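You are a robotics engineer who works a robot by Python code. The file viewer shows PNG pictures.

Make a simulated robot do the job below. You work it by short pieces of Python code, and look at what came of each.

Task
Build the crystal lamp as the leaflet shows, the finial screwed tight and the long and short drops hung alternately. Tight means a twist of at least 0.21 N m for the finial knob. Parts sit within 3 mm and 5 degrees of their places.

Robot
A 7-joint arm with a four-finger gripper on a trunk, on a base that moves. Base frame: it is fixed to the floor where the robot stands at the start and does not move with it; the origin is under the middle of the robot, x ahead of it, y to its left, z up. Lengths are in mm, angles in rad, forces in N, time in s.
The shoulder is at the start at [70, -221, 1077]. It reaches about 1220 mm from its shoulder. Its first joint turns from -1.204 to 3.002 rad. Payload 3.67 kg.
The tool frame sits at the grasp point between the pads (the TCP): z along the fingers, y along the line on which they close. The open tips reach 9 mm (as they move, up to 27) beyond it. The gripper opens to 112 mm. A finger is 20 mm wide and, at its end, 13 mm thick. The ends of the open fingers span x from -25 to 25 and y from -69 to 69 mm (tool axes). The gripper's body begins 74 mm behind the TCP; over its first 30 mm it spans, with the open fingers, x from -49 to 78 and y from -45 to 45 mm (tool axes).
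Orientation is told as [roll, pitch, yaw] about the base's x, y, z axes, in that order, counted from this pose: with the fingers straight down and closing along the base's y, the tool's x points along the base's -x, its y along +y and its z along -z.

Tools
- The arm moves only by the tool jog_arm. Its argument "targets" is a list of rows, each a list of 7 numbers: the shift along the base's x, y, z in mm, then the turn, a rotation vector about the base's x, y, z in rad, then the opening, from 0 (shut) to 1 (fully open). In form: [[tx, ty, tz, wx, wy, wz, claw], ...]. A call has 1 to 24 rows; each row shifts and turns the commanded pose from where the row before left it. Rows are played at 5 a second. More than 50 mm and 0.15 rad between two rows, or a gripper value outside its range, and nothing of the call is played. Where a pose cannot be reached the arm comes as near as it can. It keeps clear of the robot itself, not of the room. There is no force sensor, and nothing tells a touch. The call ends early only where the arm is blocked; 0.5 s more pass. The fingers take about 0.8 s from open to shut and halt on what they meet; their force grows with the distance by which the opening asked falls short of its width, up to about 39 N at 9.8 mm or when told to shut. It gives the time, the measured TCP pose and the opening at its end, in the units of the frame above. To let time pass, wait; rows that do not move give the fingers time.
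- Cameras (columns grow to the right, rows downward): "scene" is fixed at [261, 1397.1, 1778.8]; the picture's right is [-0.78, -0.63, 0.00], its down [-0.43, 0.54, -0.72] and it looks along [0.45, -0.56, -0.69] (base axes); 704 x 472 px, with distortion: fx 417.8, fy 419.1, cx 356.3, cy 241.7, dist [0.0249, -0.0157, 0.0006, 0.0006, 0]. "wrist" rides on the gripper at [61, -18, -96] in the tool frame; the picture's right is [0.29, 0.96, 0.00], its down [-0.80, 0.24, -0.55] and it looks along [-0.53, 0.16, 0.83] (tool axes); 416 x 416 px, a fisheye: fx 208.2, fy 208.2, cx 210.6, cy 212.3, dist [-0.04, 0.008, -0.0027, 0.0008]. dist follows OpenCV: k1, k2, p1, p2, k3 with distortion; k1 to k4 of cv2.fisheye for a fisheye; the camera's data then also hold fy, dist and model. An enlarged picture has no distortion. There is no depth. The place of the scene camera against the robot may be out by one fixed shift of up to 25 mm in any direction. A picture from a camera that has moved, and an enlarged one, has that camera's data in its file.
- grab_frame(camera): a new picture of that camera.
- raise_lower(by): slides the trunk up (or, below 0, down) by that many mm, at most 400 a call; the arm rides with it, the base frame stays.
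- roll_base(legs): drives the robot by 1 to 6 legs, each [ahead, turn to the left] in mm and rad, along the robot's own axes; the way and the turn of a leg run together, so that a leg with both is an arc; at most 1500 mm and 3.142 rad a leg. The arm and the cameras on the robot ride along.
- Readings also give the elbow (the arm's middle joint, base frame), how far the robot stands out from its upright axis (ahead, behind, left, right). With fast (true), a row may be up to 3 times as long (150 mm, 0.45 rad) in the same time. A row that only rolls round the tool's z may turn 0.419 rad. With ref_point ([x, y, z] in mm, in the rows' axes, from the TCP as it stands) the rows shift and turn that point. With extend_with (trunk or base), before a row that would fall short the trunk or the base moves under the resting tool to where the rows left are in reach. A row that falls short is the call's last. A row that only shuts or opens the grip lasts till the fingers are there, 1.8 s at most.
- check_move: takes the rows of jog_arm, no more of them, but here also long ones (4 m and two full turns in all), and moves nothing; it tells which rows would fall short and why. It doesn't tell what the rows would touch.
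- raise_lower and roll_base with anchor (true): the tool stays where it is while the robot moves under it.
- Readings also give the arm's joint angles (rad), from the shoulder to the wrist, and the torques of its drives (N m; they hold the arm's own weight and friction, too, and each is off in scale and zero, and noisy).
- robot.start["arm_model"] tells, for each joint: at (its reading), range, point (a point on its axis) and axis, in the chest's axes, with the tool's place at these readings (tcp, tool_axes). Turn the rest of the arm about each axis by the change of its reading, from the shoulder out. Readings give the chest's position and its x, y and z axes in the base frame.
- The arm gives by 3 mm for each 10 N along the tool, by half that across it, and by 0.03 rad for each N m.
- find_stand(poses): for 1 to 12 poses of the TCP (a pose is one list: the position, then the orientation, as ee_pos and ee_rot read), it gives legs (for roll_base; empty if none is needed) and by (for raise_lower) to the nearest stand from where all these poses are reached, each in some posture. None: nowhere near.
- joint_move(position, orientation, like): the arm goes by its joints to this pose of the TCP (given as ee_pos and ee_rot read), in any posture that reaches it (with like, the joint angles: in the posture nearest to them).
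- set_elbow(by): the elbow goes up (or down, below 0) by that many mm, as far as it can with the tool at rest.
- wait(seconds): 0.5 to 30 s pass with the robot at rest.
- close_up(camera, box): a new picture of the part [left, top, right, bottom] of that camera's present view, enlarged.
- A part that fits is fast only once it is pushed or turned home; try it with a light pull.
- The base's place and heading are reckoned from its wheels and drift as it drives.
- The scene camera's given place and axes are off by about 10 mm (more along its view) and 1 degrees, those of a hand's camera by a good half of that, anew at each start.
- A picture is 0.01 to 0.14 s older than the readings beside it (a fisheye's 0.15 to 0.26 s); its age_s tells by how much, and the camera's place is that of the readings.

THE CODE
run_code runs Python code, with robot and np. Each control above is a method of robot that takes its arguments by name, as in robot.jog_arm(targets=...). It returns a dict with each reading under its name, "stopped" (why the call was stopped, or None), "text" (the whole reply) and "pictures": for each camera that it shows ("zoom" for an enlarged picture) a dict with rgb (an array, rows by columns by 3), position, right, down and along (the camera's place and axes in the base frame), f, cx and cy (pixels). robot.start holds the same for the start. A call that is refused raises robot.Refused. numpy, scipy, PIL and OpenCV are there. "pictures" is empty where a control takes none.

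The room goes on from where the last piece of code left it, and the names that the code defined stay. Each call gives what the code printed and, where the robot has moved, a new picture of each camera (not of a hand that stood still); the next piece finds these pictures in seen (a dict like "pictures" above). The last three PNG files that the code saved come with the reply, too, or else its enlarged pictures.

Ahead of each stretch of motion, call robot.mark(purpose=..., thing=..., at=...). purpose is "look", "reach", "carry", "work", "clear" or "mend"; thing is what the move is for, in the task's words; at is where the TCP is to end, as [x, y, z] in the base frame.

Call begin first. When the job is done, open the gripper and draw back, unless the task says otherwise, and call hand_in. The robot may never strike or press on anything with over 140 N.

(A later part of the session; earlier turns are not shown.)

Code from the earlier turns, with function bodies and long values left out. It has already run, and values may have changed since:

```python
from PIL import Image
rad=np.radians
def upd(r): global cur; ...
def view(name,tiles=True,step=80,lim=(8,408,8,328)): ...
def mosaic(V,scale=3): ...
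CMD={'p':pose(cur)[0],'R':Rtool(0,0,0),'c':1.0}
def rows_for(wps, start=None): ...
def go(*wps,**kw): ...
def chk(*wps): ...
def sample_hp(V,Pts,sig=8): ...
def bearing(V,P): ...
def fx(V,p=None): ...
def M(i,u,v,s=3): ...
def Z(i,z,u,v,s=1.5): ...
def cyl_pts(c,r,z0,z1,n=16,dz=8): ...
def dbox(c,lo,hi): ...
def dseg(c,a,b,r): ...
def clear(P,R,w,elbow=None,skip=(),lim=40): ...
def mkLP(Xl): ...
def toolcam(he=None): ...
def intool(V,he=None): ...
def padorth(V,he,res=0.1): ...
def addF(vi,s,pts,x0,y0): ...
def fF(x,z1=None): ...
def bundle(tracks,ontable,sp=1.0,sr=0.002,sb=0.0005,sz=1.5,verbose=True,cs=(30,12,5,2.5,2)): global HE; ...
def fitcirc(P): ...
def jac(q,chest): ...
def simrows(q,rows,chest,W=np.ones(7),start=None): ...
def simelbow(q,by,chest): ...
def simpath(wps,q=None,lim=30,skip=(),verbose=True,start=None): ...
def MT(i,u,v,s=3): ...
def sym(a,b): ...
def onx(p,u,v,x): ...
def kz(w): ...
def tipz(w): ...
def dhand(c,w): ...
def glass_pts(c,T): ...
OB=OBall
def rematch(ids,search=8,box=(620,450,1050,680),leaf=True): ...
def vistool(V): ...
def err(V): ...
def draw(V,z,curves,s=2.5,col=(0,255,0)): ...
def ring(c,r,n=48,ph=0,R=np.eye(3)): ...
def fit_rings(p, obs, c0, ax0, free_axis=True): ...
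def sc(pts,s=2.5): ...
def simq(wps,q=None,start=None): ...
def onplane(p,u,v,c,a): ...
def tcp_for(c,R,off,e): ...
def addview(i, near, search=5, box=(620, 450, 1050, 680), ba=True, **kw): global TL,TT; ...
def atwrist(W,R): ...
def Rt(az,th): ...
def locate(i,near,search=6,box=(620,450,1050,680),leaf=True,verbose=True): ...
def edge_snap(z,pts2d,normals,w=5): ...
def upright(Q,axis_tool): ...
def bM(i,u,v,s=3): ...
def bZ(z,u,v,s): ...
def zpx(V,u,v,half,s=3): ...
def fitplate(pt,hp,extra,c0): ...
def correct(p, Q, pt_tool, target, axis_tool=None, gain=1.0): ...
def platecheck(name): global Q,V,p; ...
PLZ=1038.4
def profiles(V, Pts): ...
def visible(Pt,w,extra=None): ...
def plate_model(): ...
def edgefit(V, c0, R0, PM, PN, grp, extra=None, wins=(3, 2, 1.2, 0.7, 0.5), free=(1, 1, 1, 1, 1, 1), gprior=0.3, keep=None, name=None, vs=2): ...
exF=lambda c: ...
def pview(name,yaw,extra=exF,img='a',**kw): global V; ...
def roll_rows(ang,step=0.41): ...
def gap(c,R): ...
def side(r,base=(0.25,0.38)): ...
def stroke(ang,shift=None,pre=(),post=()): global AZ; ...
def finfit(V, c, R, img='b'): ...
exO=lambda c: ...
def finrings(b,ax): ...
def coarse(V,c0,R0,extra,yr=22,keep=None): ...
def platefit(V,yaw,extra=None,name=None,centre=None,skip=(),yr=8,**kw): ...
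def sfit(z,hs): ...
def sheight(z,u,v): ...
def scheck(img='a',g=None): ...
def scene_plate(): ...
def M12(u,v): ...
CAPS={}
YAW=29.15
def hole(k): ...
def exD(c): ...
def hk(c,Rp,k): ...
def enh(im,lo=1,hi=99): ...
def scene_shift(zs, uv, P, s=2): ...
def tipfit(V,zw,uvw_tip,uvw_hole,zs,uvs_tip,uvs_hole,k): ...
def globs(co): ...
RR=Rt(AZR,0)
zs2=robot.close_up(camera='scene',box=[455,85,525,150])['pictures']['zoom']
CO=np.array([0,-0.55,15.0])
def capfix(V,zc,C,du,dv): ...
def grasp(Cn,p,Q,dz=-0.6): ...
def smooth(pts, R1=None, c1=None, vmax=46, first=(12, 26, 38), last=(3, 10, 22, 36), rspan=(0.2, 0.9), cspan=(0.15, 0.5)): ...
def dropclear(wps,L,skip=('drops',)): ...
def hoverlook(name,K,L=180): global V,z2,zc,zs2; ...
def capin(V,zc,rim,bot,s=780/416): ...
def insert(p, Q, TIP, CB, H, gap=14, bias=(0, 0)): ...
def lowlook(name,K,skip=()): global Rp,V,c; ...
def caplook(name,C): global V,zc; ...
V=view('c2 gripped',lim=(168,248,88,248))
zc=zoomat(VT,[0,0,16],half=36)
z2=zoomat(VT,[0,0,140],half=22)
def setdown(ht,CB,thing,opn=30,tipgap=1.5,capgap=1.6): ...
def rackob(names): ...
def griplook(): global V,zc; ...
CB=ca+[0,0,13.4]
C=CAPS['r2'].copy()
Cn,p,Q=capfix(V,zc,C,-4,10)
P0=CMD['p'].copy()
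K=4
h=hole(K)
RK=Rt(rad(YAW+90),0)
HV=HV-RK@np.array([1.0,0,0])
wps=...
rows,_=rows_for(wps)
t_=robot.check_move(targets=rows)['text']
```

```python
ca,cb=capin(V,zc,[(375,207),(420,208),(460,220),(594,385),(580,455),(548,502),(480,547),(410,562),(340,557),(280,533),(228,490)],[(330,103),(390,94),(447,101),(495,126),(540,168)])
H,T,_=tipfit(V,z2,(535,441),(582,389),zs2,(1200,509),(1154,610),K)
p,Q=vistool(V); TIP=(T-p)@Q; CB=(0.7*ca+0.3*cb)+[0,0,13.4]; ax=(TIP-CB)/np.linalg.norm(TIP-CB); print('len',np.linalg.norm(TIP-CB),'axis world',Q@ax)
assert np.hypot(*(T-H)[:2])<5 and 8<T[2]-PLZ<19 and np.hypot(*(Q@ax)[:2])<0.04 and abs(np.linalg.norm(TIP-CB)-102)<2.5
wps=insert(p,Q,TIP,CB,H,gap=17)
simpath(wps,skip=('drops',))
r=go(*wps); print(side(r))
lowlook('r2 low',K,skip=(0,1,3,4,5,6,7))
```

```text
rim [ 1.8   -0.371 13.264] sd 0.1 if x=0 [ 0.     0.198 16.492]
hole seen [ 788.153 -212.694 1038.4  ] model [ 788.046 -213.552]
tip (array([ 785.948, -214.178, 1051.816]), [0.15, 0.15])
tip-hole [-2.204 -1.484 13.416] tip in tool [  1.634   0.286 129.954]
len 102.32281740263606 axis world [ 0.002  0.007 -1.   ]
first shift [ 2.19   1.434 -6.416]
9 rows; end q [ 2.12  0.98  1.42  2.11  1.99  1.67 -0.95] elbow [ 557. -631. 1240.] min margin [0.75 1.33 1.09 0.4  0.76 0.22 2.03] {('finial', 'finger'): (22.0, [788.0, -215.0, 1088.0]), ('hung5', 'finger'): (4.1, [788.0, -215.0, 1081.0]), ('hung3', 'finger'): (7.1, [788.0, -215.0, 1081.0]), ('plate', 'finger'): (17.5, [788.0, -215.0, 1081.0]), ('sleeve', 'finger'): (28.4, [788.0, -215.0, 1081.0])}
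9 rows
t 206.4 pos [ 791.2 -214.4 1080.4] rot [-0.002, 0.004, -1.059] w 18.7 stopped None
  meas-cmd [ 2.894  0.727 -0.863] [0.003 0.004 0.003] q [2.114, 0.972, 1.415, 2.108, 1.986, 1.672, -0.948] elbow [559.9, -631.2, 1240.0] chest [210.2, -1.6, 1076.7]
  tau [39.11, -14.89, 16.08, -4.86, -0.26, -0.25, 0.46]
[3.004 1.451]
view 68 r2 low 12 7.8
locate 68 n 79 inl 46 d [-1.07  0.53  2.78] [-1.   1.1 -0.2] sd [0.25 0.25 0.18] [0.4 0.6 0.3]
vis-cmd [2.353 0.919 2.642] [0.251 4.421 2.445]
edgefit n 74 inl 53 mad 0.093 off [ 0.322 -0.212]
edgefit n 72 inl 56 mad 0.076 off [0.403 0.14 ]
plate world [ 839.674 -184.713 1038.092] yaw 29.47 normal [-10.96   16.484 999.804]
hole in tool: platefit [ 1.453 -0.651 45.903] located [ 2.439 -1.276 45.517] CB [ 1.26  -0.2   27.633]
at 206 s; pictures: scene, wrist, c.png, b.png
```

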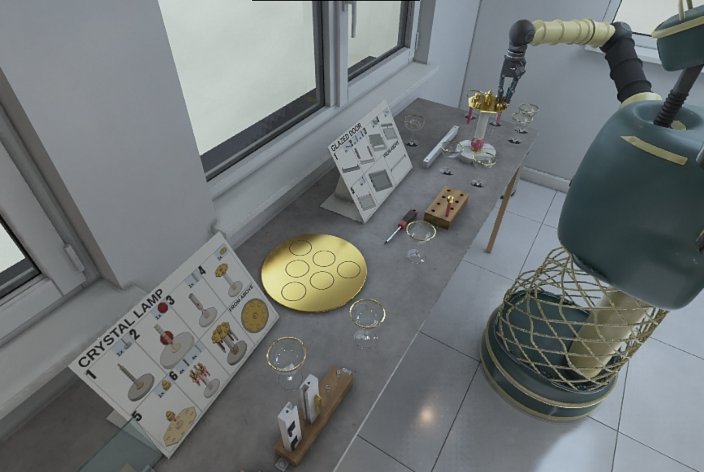

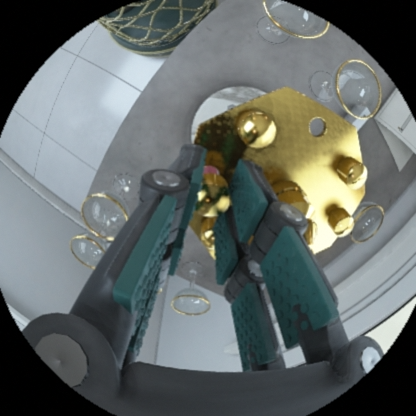

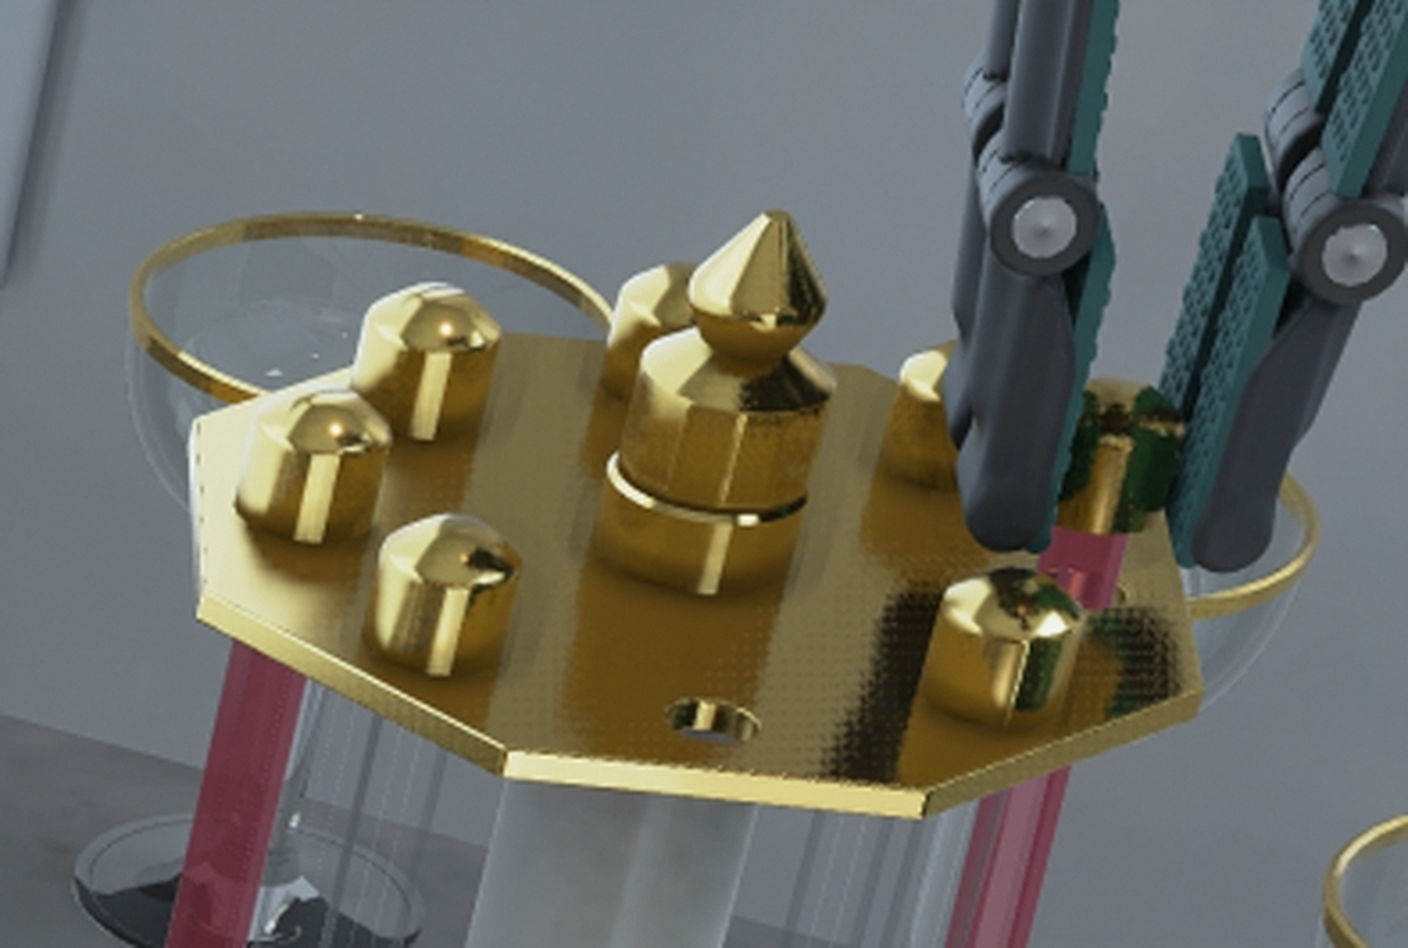

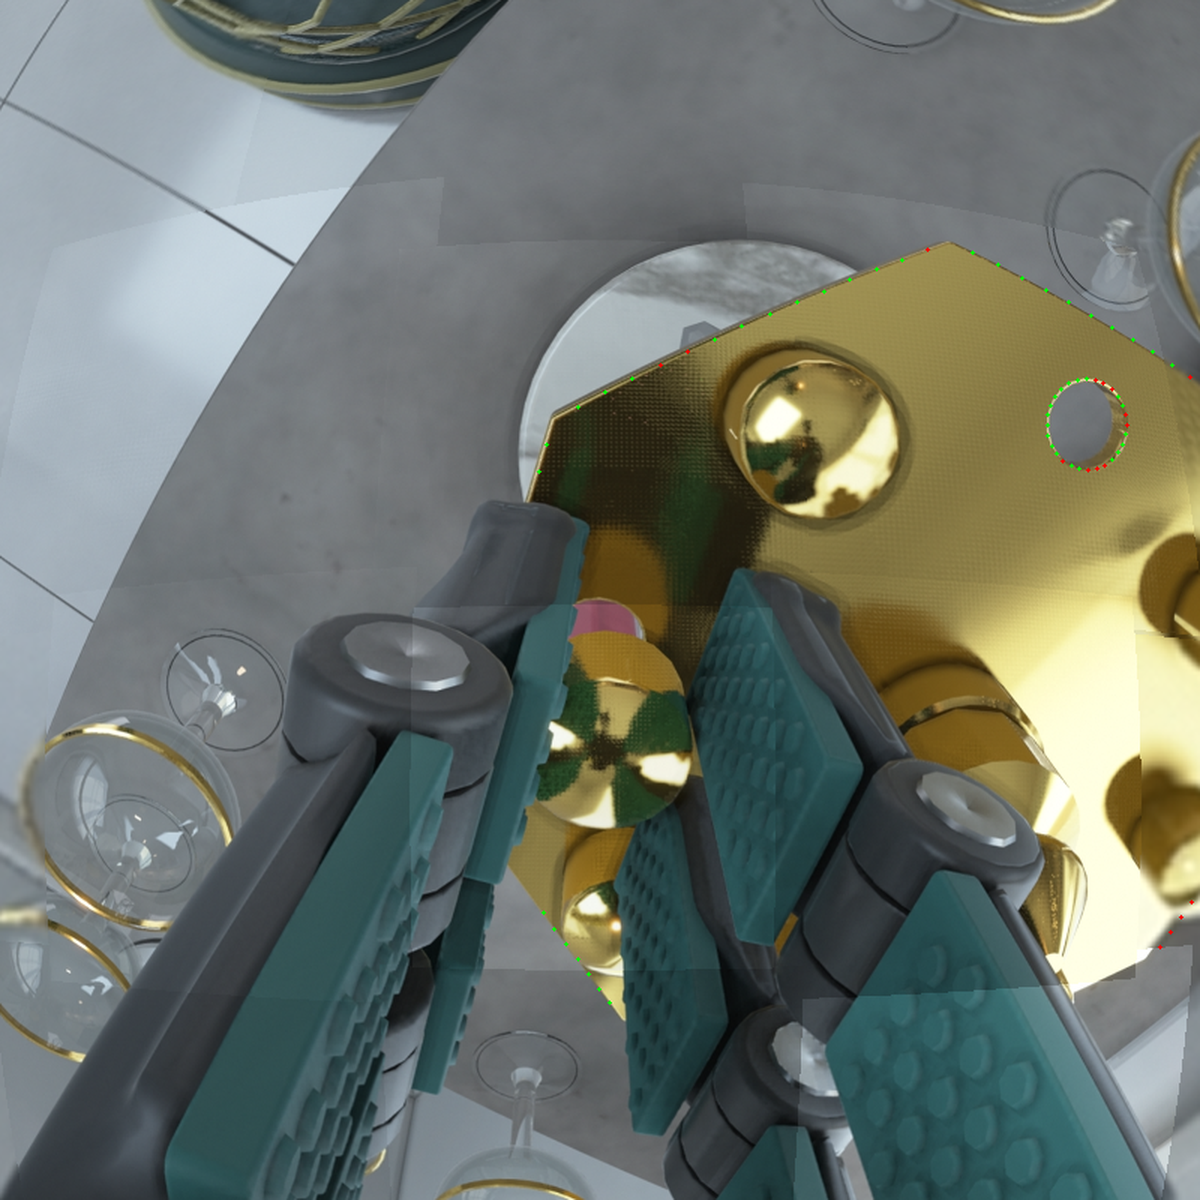

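```python
r=setdown(np.array([2.1,-1.5,45.0]),CB,'short drop',opn=29)
OB['hung4']=cyl_pts(hole(4),10.5,1038,1059)
P0=CMD['p'].copy(); C=CAPS['r3'].copy(); C[2]=919.6; HV=np.array([C[0]-2.2,C[1]-1.2,976])
wps=smooth([P0+[0,0,20],P0+[0,0,40],[781,-198,1126],[770,-140,1135],[757,-40,1128],[736,100,1097],[715,222,1048],[704,282,1006],HV+[1,-6,11],HV],R1=RR,c1=36/112,cspan=(0.2,0.5),first=(12,24,26))
simpath(wps); print(np.array([w[0] for w in wps[:6]]).round())
robot.mark(purpose='reach',thing='short drop',at=[float(C[0]),float(C[1]),935.])
r=go(*wps)
caplook('r3 hover',C)
```

```text
down [ -1.236   0.077 -15.767]
3 rows
t 207.2 pos [ 790.4 -214.6 1067.9] rot [0.002, 0.003, -1.059] w 18.7 stopped None
  meas-cmd [3.329 0.449 2.404] [ 0.004 -0.     0.003] q [2.103, 0.981, 1.405, 2.126, 1.967, 1.651, -0.944] elbow [558.2, -634.4, 1233.4] chest [210.2, -1.2, 1076.8]
  tau [35.35, -13.93, 13.21, -2.25, 0.37, 0.48, 0.46]
2 rows
t 208.6 pos [ 788.6 -214.8 1065.8] rot [0.002, 0.003, -1.061] w 28.8 stopped None
  meas-cmd [1.529 0.249 0.304] [ 0.004 -0.     0.001] q [2.103, 0.981, 1.403, 2.128, 1.963, 1.649, -0.942] elbow [558.2, -634.4, 1233.4] chest [210.2, -1.1, 1076.7]
  tau [36.14, -12.88, 13.78, -3.75, 0.15, 0.65, 0.4]
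19 rows; end q [ 2.09 -0.06  1.36  1.78  2.05  1.26  0.  ] elbow [ 732. -155. 1328.] min margin [0.79 0.34 1.1  0.4  0.74 0.3  2.05] {('rod', 'finger'): (25.1, [787.0, -215.0, 1077.0]), ('sleeve', 'finger'): (21.1, [787.0, -215.0, 1077.0]), ('plate', 'finger'): (13.0, [787.0, -215.0, 1077.0]), ('finial', 'finger'): (15.5, [787.0, -215.0, 1077.0]), ('hung5', 'finger'): (4.7, [787.0, -215.0, 1077.0]), ('hung3', 'finger'): (6.4, [787.0, -215.0, 1077.0]), ('hung4', 'finger'): (2.5, [787.0, -215.0, 1077.0]), ('drops', 'finger'): (23.1, [699.0, 307.0, 976.0])}
[[ 787. -215. 1077.]
 [ 787. -215. 1101.]
 [ 783. -203. 1123.]
 [ 774. -162. 1134.]
 [ 767. -118. 1135.]
 [ 761.  -74. 1131.]]
19 rows
t 212.7 pos [701.7 310.2 975.2] rot [0.007, 0.0, -1.435] w 35.8 stopped None
  meas-cmd [ 2.562  3.319 -0.8  ] [ 0.001 -0.007  0.001] q [2.089, -0.063, 1.367, 1.775, 2.047, 1.264, 0.007] elbow [732.0, -152.8, 1326.0] chest [210.6, -0.9, 1076.5]
  tau [43.6, 10.34, 15.24, -5.69, 0.17, 0.35, 0.39]
view 69 r3 hover 9 6.3
at 213 s; pictures: scene, wrist, a.png, c.png
```

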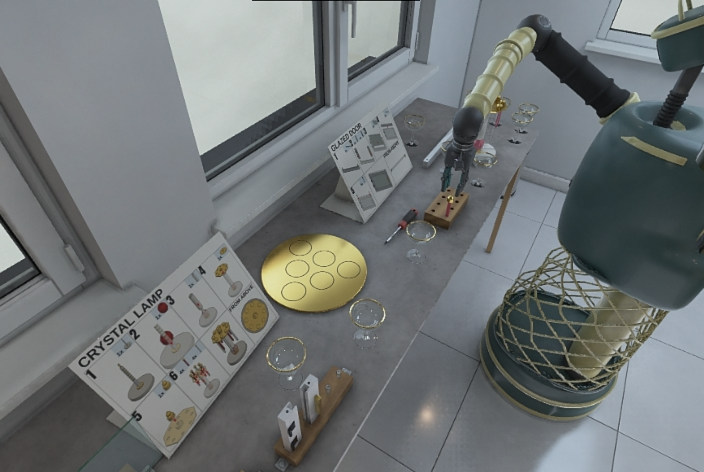

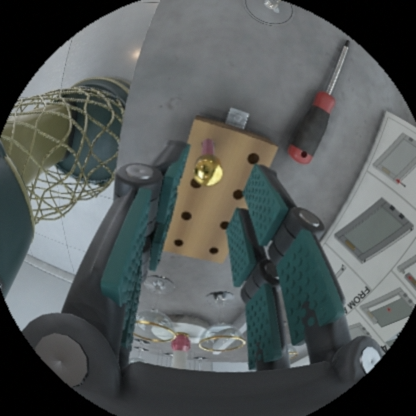

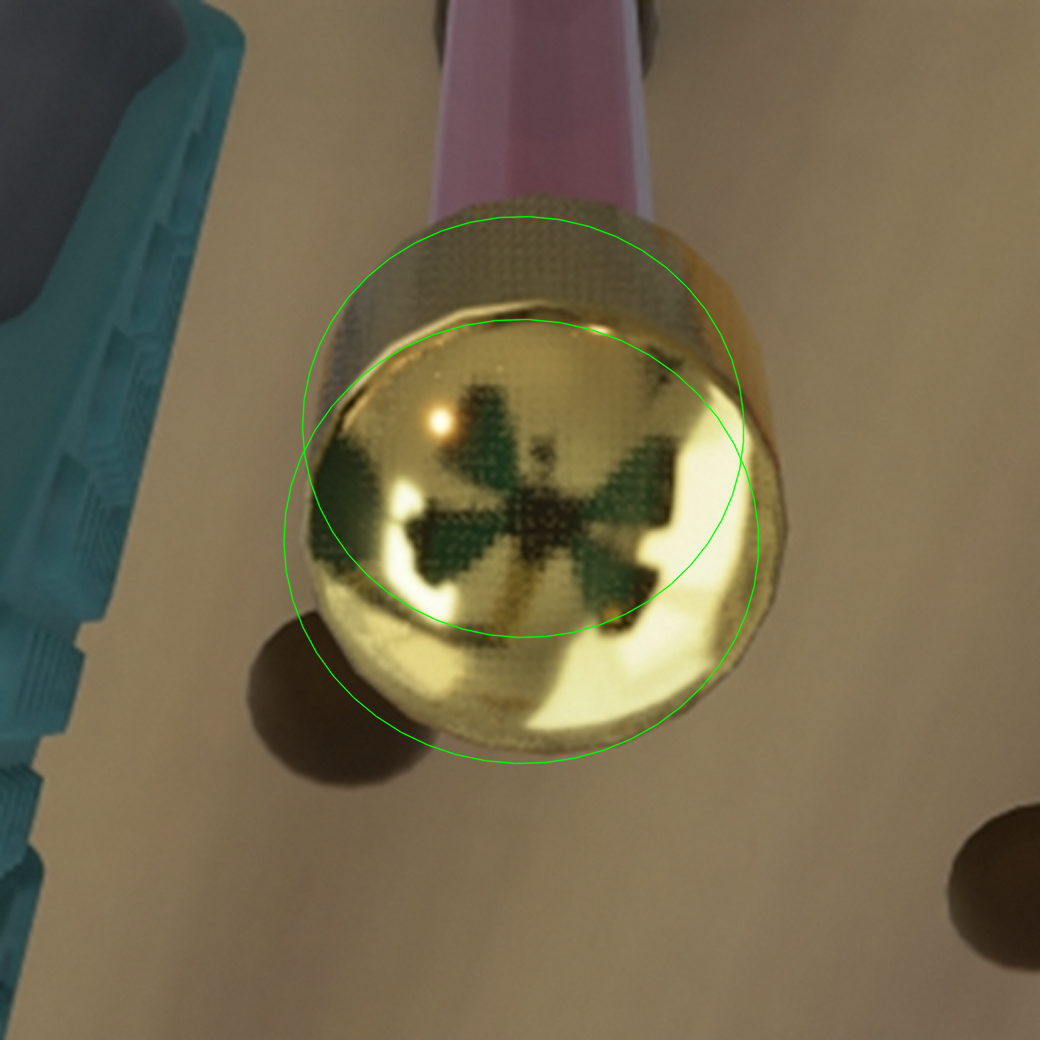

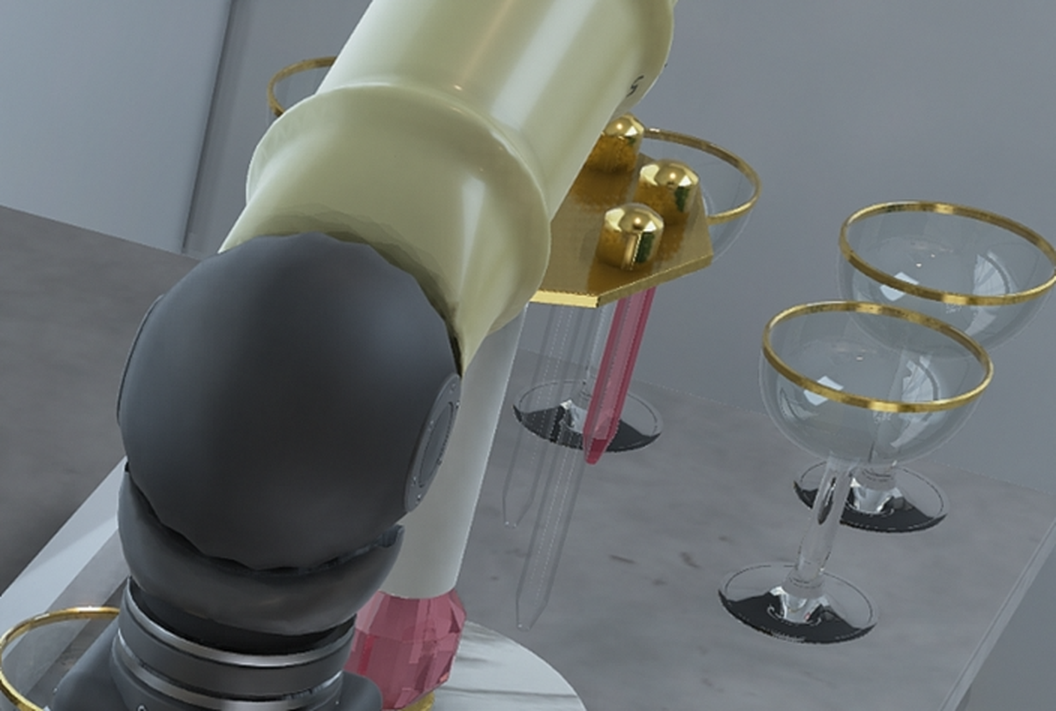

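```python
Cn,p,Q=capfix(V,zc,C,25,-14)
r=grasp(Cn+[0,0.7,0],p,Q,dz=0.3)
rackob([])
P0=CMD['p'].copy(); K=2; h=hole(K); HV=np.array([h[0]-1.8,h[1]-2.0,1180]); RK=Rt(rad(YAW),0)
wps=smooth([P0+[0,0,30],P0+[0,0,62],P0+[7,-28,126],[730,190,1130],[762,65,1180],[790,-50,1198],HV+[-6,24,10],HV],R1=RK)
simpath(wps); dropclear(wps,131,skip=()); griplook()
```

```text
cap [702.056 309.116 919.6  ] in tool [-1.236 -1.185 56.466]
vis-cmd [3.64  3.656 0.07 ] [-0.638 -5.047  1.391]
shift [ -0.252  -0.637 -41.167]
7 rows
t 214.7 pos [701.9 308.7 934.1] rot [0.005, -0.002, -1.435] w 17.9 stopped None
  meas-cmd [ 3.014  2.456 -0.733] [-0.001 -0.005  0.001] q [2.056, -0.077, 1.325, 1.794, 2.004, 1.218, 0.028] elbow [741.2, -146.6, 1309.5] chest [210.6, -0.8, 1076.5]
  tau [44.59, 9.04, 15.8, -5.28, 0.23, 0.45, 0.37]
18 rows; end q [2.44 0.72 1.17 1.93 2.22 1.57 0.57] elbow [ 557. -542. 1382.] min margin [0.52 0.33 1.12 0.58 0.57 0.44 2.39] {}
drop clearance {'plate': (11.1, [811.0, -136.0, 1180.0]), 'hung1': (28.0, [811.0, -136.0, 1180.0]), 'hung3': (27.3, [811.0, -136.0, 1180.0]), 'finial': (37.0, [811.0, -136.0, 1180.0]), 'sleeve': (38.3, [811.0, -136.0, 1180.0])}
view 70 gripped 0 0.7
at 215 s; pictures: scene, wrist, b.png
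```

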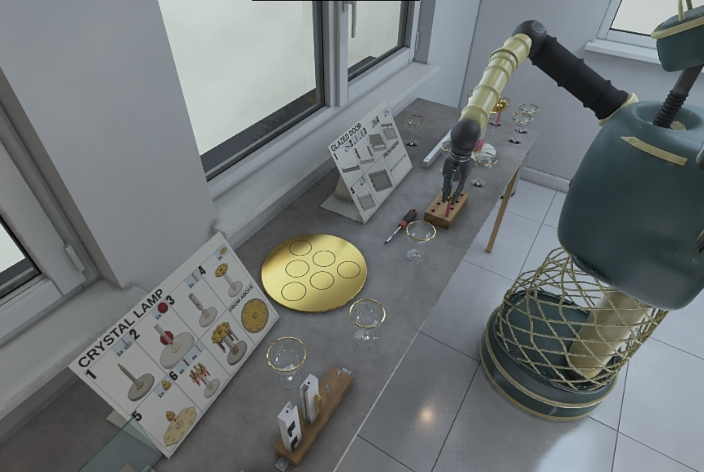

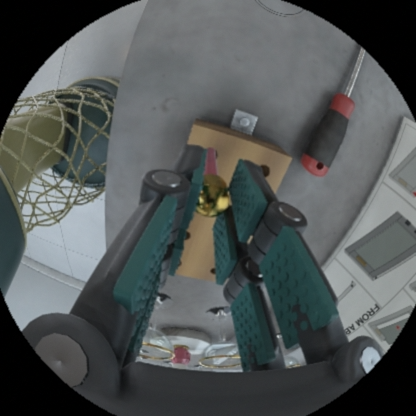

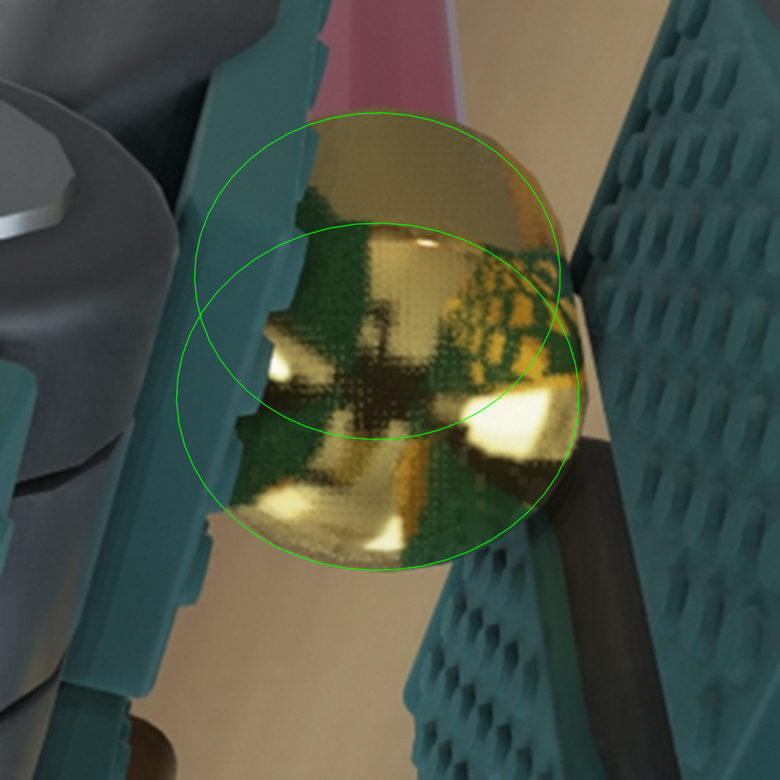

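```python
robot.mark(purpose='carry',thing='short drop',at=[float(h[0]),float(h[1]),1068.])
r=go(*wps)
hoverlook('r3 over hole',K,L=129)
```

```text
18 rows
t 218.7 pos [ 810.9 -134.6 1179. ] rot [0.002, 0.0, -2.632] w 17.9 stopped None
  meas-cmd [ 2.252  2.046 -1.   ] [-0.002 -0.001  0.001] q [2.45, 0.724, 1.155, 1.936, 2.231, 1.56, 0.56] elbow [554.0, -541.4, 1382.7] chest [210.6, -1.3, 1076.5]
  tau [38.13, -13.75, 14.23, -8.39, 0.25, 0.34, 0.45]
view 71 r3 over hole 9 6.5
locate 71 n 371 inl 202 d [-1.33 -0.19  0.68] [ 0.3 -2.3  0.1] sd [0.2  0.19 0.09] [0.3 0.4 0.1]
vis-cmd [0.717 2.549 0.154] [-1.003 -2.619  0.97 ]
at 219 s; pictures: scene, wrist, a.png, b.png, c.png
```

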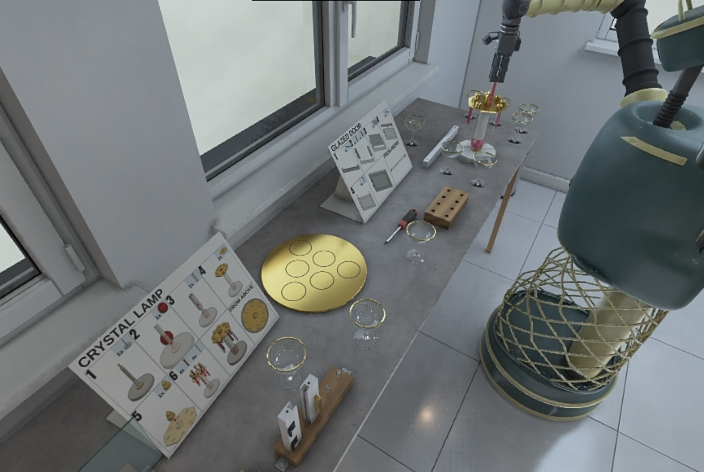

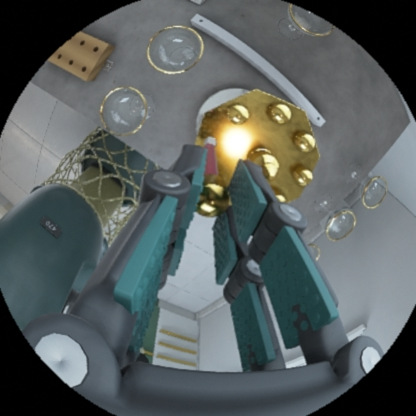

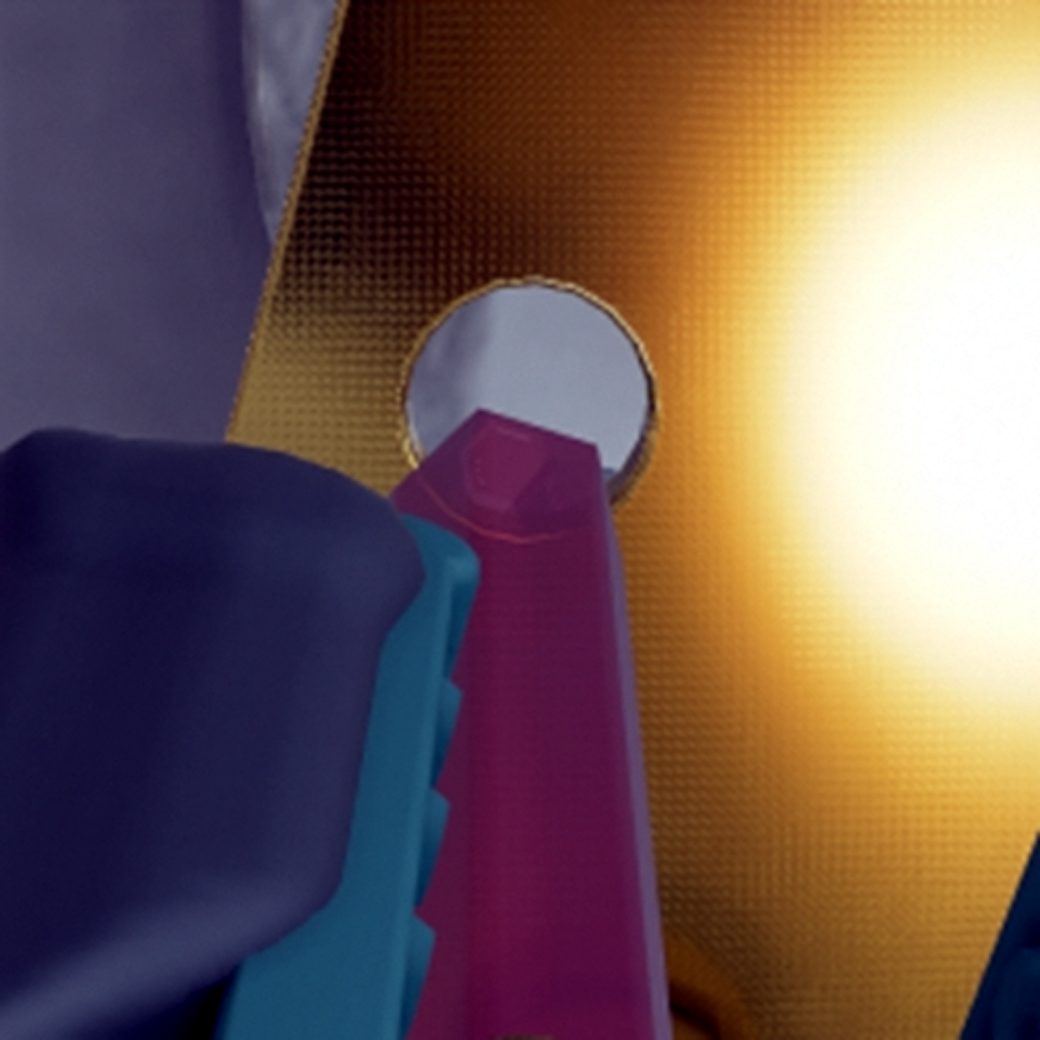

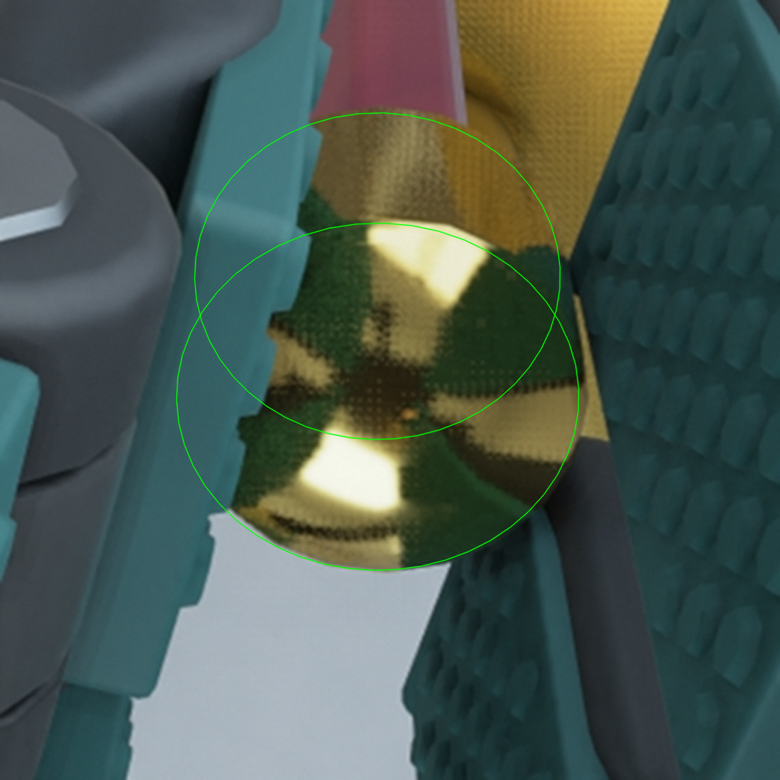

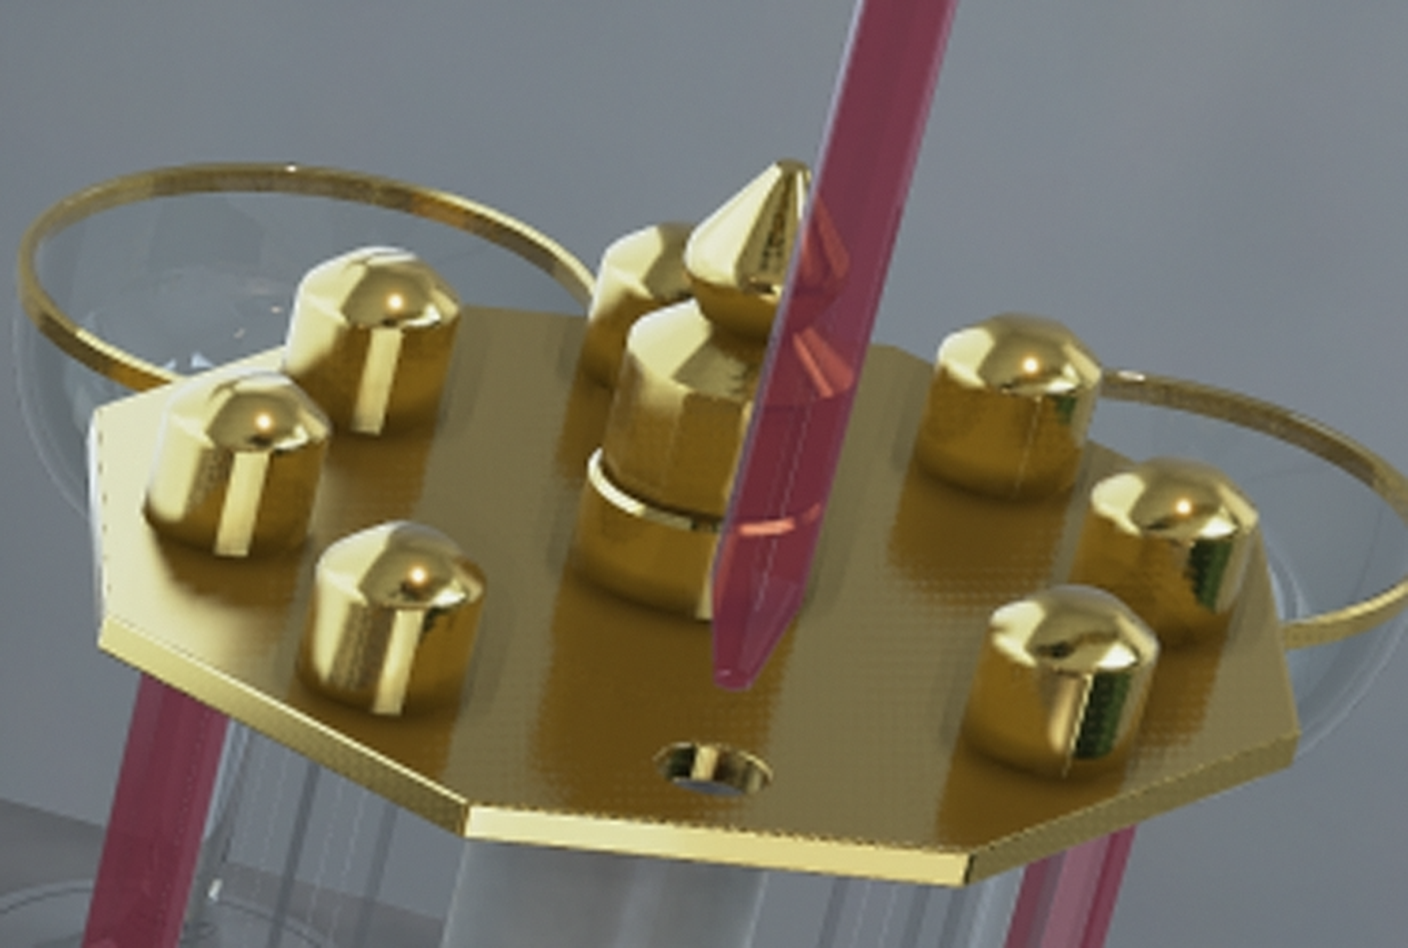

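```python
ca=CO+[0.2,0.2,-0.3]
H,T,_=tipfit(V,z2,(504,465),(530,409),zs2,(735,679),(714,768),K)
p,Q=vistool(V); TIP=(T-p)@Q; CB=ca+[0,0,13.4]; ax=(TIP-CB)/np.linalg.norm(TIP-CB); print('len',np.linalg.norm(TIP-CB),'axis world',Q@ax)
assert np.hypot(*(T-H)[:2])<5 and 8<T[2]-PLZ<19 and np.hypot(*(Q@ax)[:2])<0.04 and abs(np.linalg.norm(TIP-CB)-102)<2.5
wps=insert(p,Q,TIP,CB,H,gap=17)
simpath(wps,skip=('drops',))
r=go(*wps); print(side(r))
lowlook('r3 low',K,skip=(0,1,2,3,4,5,6,7))
```

```text
hole seen [ 810.177 -134.359 1038.4  ] model [ 810.448 -134.646]
tip (array([ 809.452, -133.08 , 1050.766]), [0.19, 0.19])
tip-hole [-0.724  1.279 12.366] tip in tool [  0.34   -1.124 129.387]
len 101.2904703319771 axis world [ 0.     0.006 -1.   ]
first shift [ 0.724 -1.324 -5.366]
9 rows; end q [2.37 0.75 1.09 2.05 2.12 1.43 0.61] elbow [ 574. -552. 1354.] min margin [0.52 1.13 1.41 0.47 0.64 0.45 2.39] {('finial', 'finger'): (20.6, [809.0, -137.0, 1090.0]), ('hung1', 'finger'): (7.9, [809.0, -137.0, 1083.0]), ('hung3', 'finger'): (3.3, [809.0, -137.0, 1083.0]), ('plate', 'finger'): (19.6, [809.0, -137.0, 1083.0]), ('sleeve', 'finger'): (29.3, [809.0, -137.0, 1083.0])}
9 rows
t 220.7 pos [ 810.9 -135.1 1081.6] rot [-0.002, 0.0, -2.632] w 17.9 stopped None
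  meas-cmd [ 1.52   2.291 -1.746] [0.002 0.001 0.001] q [2.363, 0.75, 1.096, 2.046, 2.117, 1.429, 0.611] elbow [574.7, -554.6, 1350.5] chest [208.7, -1.8, 1077.3]
  tau [39.7, -13.1, 14.55, -7.57, -0.22, 0.63, 0.4]
[ 1.305 -1.776]
view 72 r3 low 12 9.3
locate 72 n 200 inl 138 d [ 0.04 -0.54  1.65] [-1.  -0.9 -0.5] sd [0.22 0.18 0.1 ] [0.4 0.5 0.1]
vis-cmd [1.88  1.539 1.092] [1.28  0.656 0.434]
edgefit n 41 inl 23 mad 0.162 off [ 0.    -0.014]
edgefit n 42 inl 26 mad 0.134 off [ 0.    -0.004]
plate world [ 838.943 -186.19  1038.455] yaw 29.55 normal [ 10.113   2.264 999.946]
hole in tool: platefit [-0.753 -0.486 45.808] located [-0.221 -1.766 46.04 ] CB [ 0.2  -0.35 28.1 ]
at 221 s; pictures: scene, wrist, c.png, b.png
```

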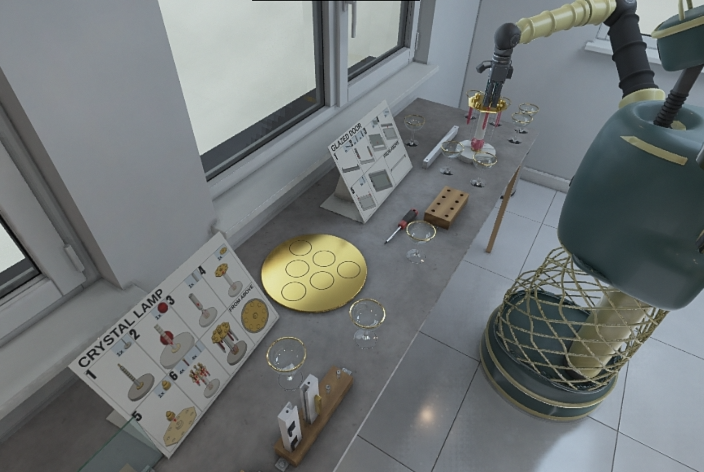

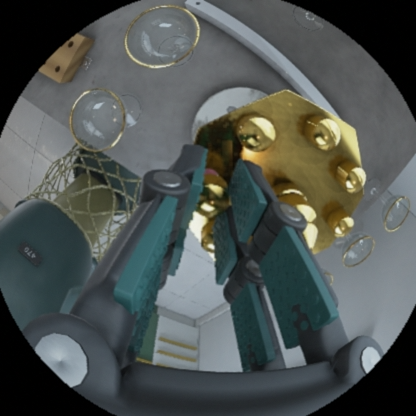

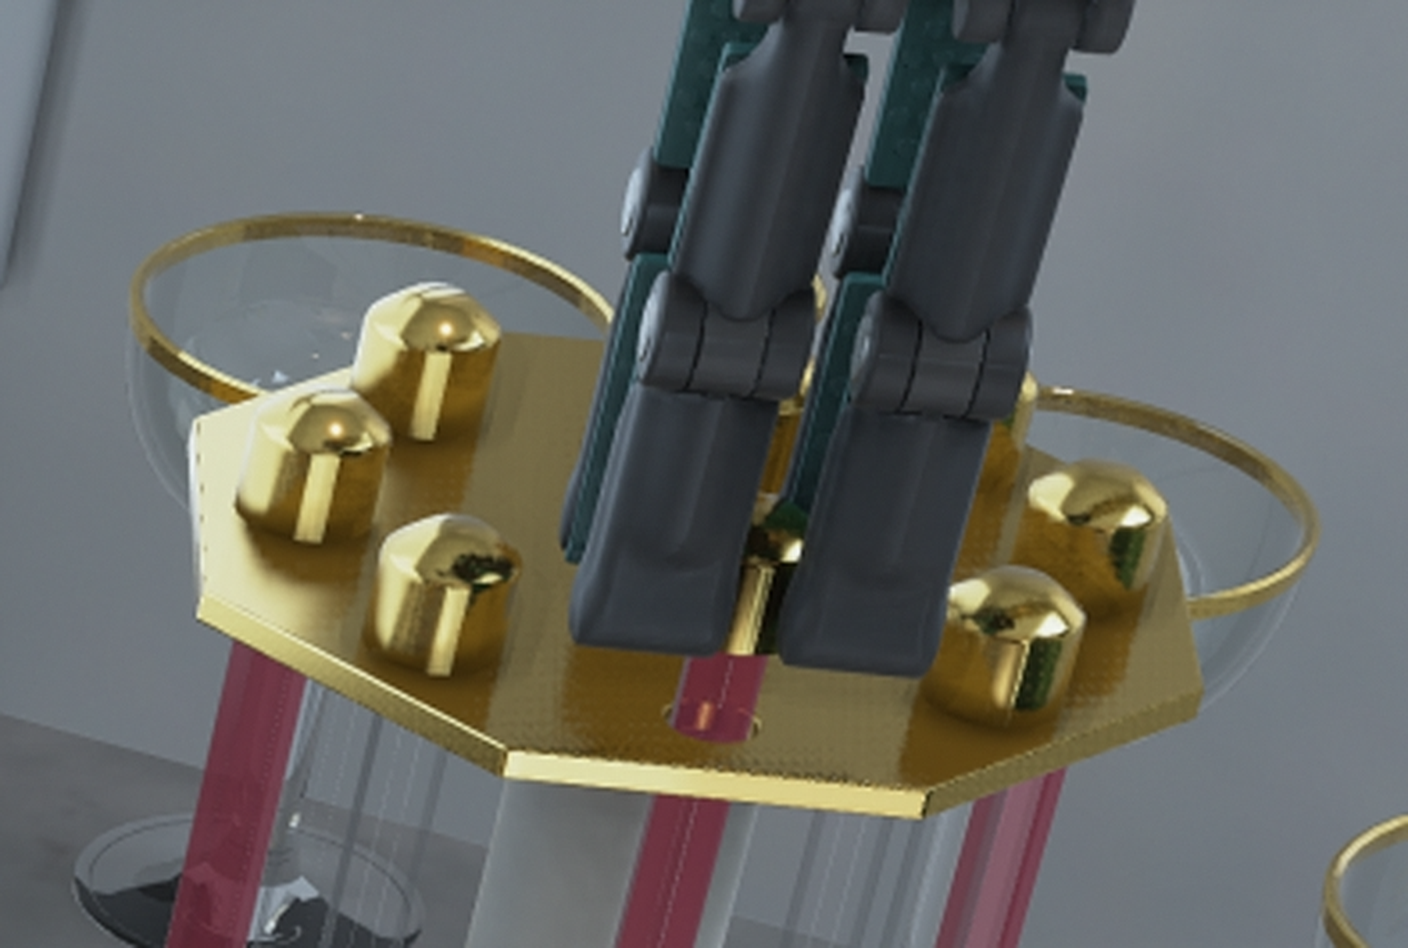

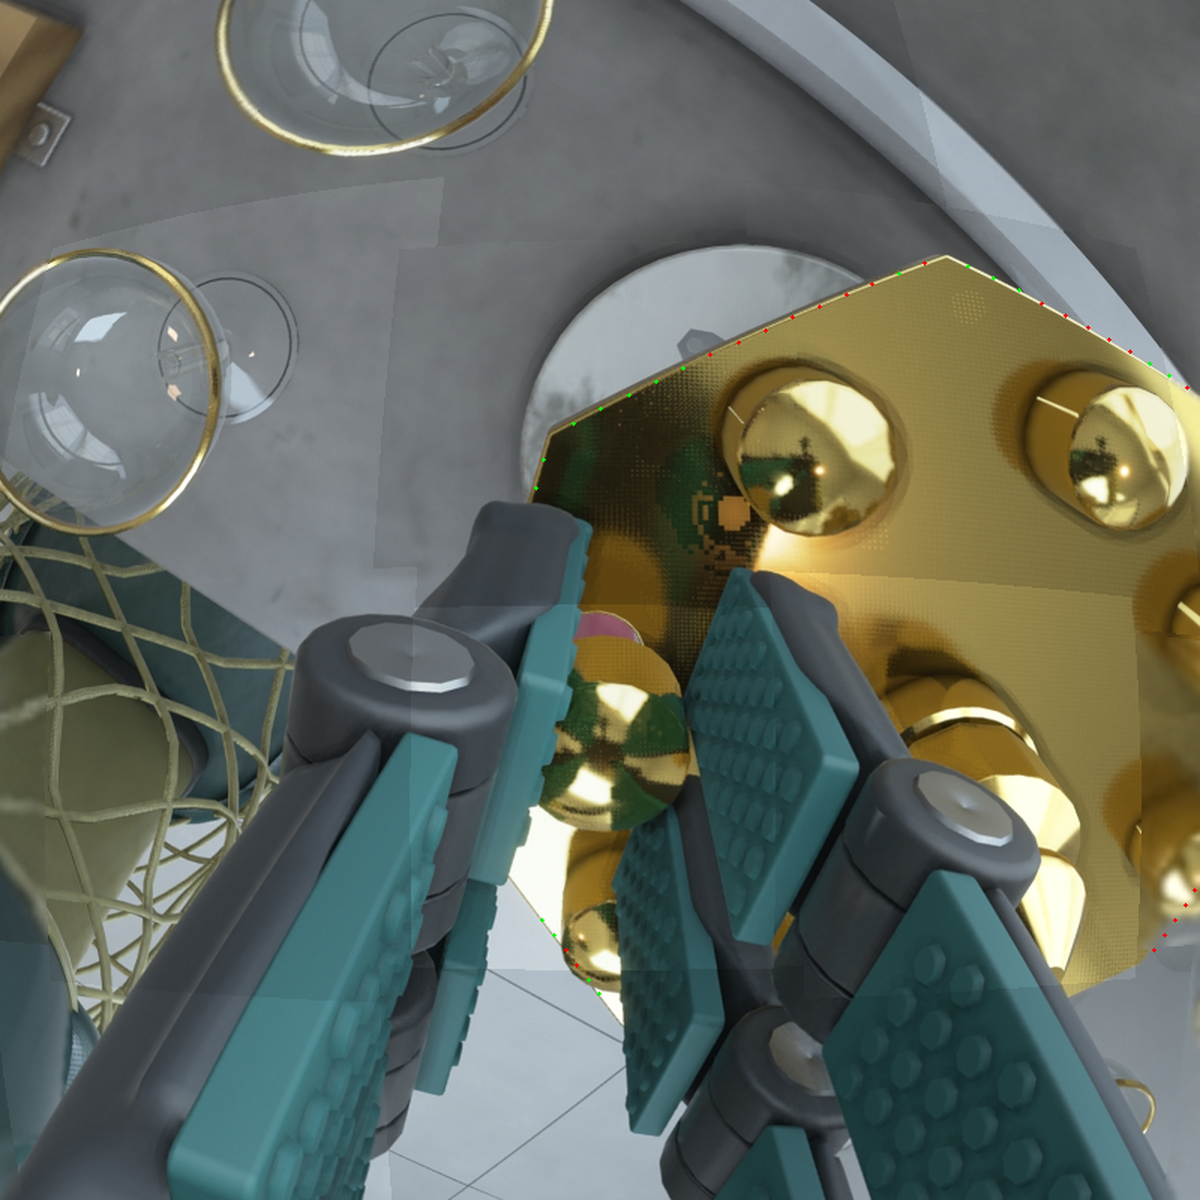

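```python
r=setdown(np.array([-0.2,-1.4,45.6]),CB,'short drop',opn=29)
OB['hung2']=cyl_pts(hole(2),10.5,1038,1059)
P0=CMD['p'].copy(); E=np.array([745,-175,1250.])
wps=smooth([P0+[0,0,20],P0+[0,0,45],P0+[-6,-1,85],[778,-152,1208],E],c1=1.0,cspan=(0.4,0.95),first=(12,24,28),last=(6,16,28),vmax=34)
simpath(wps); chk(*wps)
robot.mark(purpose='clear',thing='crystal lamp',at=[float(x) for x in E])
r=go(*wps)
upd(robot.wait(seconds=2))
V=view('final')
Image.fromarray(mosaic(V)).save('a.png')
zs2=robot.close_up(camera='scene',box=[445,85,525,170])['pictures']['zoom']
Image.fromarray(zs2['rgb']).resize((zs2['rgb'].shape[1]*5//2,zs2['rgb'].shape[0]*5//2),Image.LANCZOS).save('b.png')
zs3=robot.close_up(camera='scene',box=[466,82,514,118])['pictures']['zoom']
Image.fromarray(zs3['rgb']).resize((zs3['rgb'].shape[1]*2,zs3['rgb'].shape[0]*2),Image.LANCZOS).save('c.png')
```

```text
down [ -0.689   0.577 -15.9  ]
3 rows
t 221.5 pos [ 810.4 -135.7 1067.9] rot [0.001, 0.0, -2.633] w 17.9 stopped None
  meas-cmd [1.708 1.113 0.454] [-0.001 -0.    -0.   ] q [2.351, 0.749, 1.086, 2.059, 2.098, 1.408, 0.62] elbow [577.9, -552.4, 1349.6] chest [208.7, -1.7, 1077.4]
  tau [38.7, -13.69, 13.64, -5.86, 0.09, 0.31, 0.45]
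2 rows
t 222.5 pos [ 810.6 -134.6 1067. ] rot [-0.001, 0.0, -2.633] w 29.0 stopped None
  meas-cmd [ 1.908  2.213 -0.446] [ 0.001  0.    -0.   ] q [2.351, 0.749, 1.084, 2.061, 2.098, 1.408, 0.62] elbow [577.9, -552.4, 1349.6] chest [208.9, -1.8, 1077.3]
  tau [39.64, -12.76, 14.85, -6.4, 0.27, 0.45, 0.43]
10 rows; end q [2.57 0.82 1.2  1.97 2.32 1.69 0.57] elbow [ 497. -578. 1391.] min margin [0.4  1.14 1.37 0.46 0.54 0.32 2.39] {('rod', 'finger'): (24.8, [809.0, -137.0, 1079.0]), ('sleeve', 'finger'): (22.0, [809.0, -137.0, 1079.0]), ('plate', 'finger'): (13.7, [809.0, -137.0, 1079.0]), ('finial', 'finger'): (14.0, [809.0, -137.0, 1079.0]), ('hung1', 'finger'): (8.2, [809.0, -137.0, 1079.0]), ('hung3', 'finger'): (3.0, [809.0, -137.0, 1079.0]), ('hung2', 'finger'): (3.0, [809.0, -137.0, 1079.0])}
10 rows every row is in reach
10 rows
t 224.7 pos [ 748.4 -173.5 1250. ] rot [0.001, -0.002, -2.635] w 111.7 stopped None
  meas-cmd [3.4 1.5 0. ] [-0.002  0.001 -0.002] q [2.564, 0.815, 1.206, 1.97, 2.318, 1.695, 0.569] elbow [498.9, -575.9, 1386.8] chest [209.2, -0.9, 1076.1]
  tau [33.01, -17.81, 12.52, -8.79, 0.29, 0.43, 0.41]
view 73 final 18 14.8
at 227 s; pictures: scene, wrist, a.png, b.png, c.png
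```

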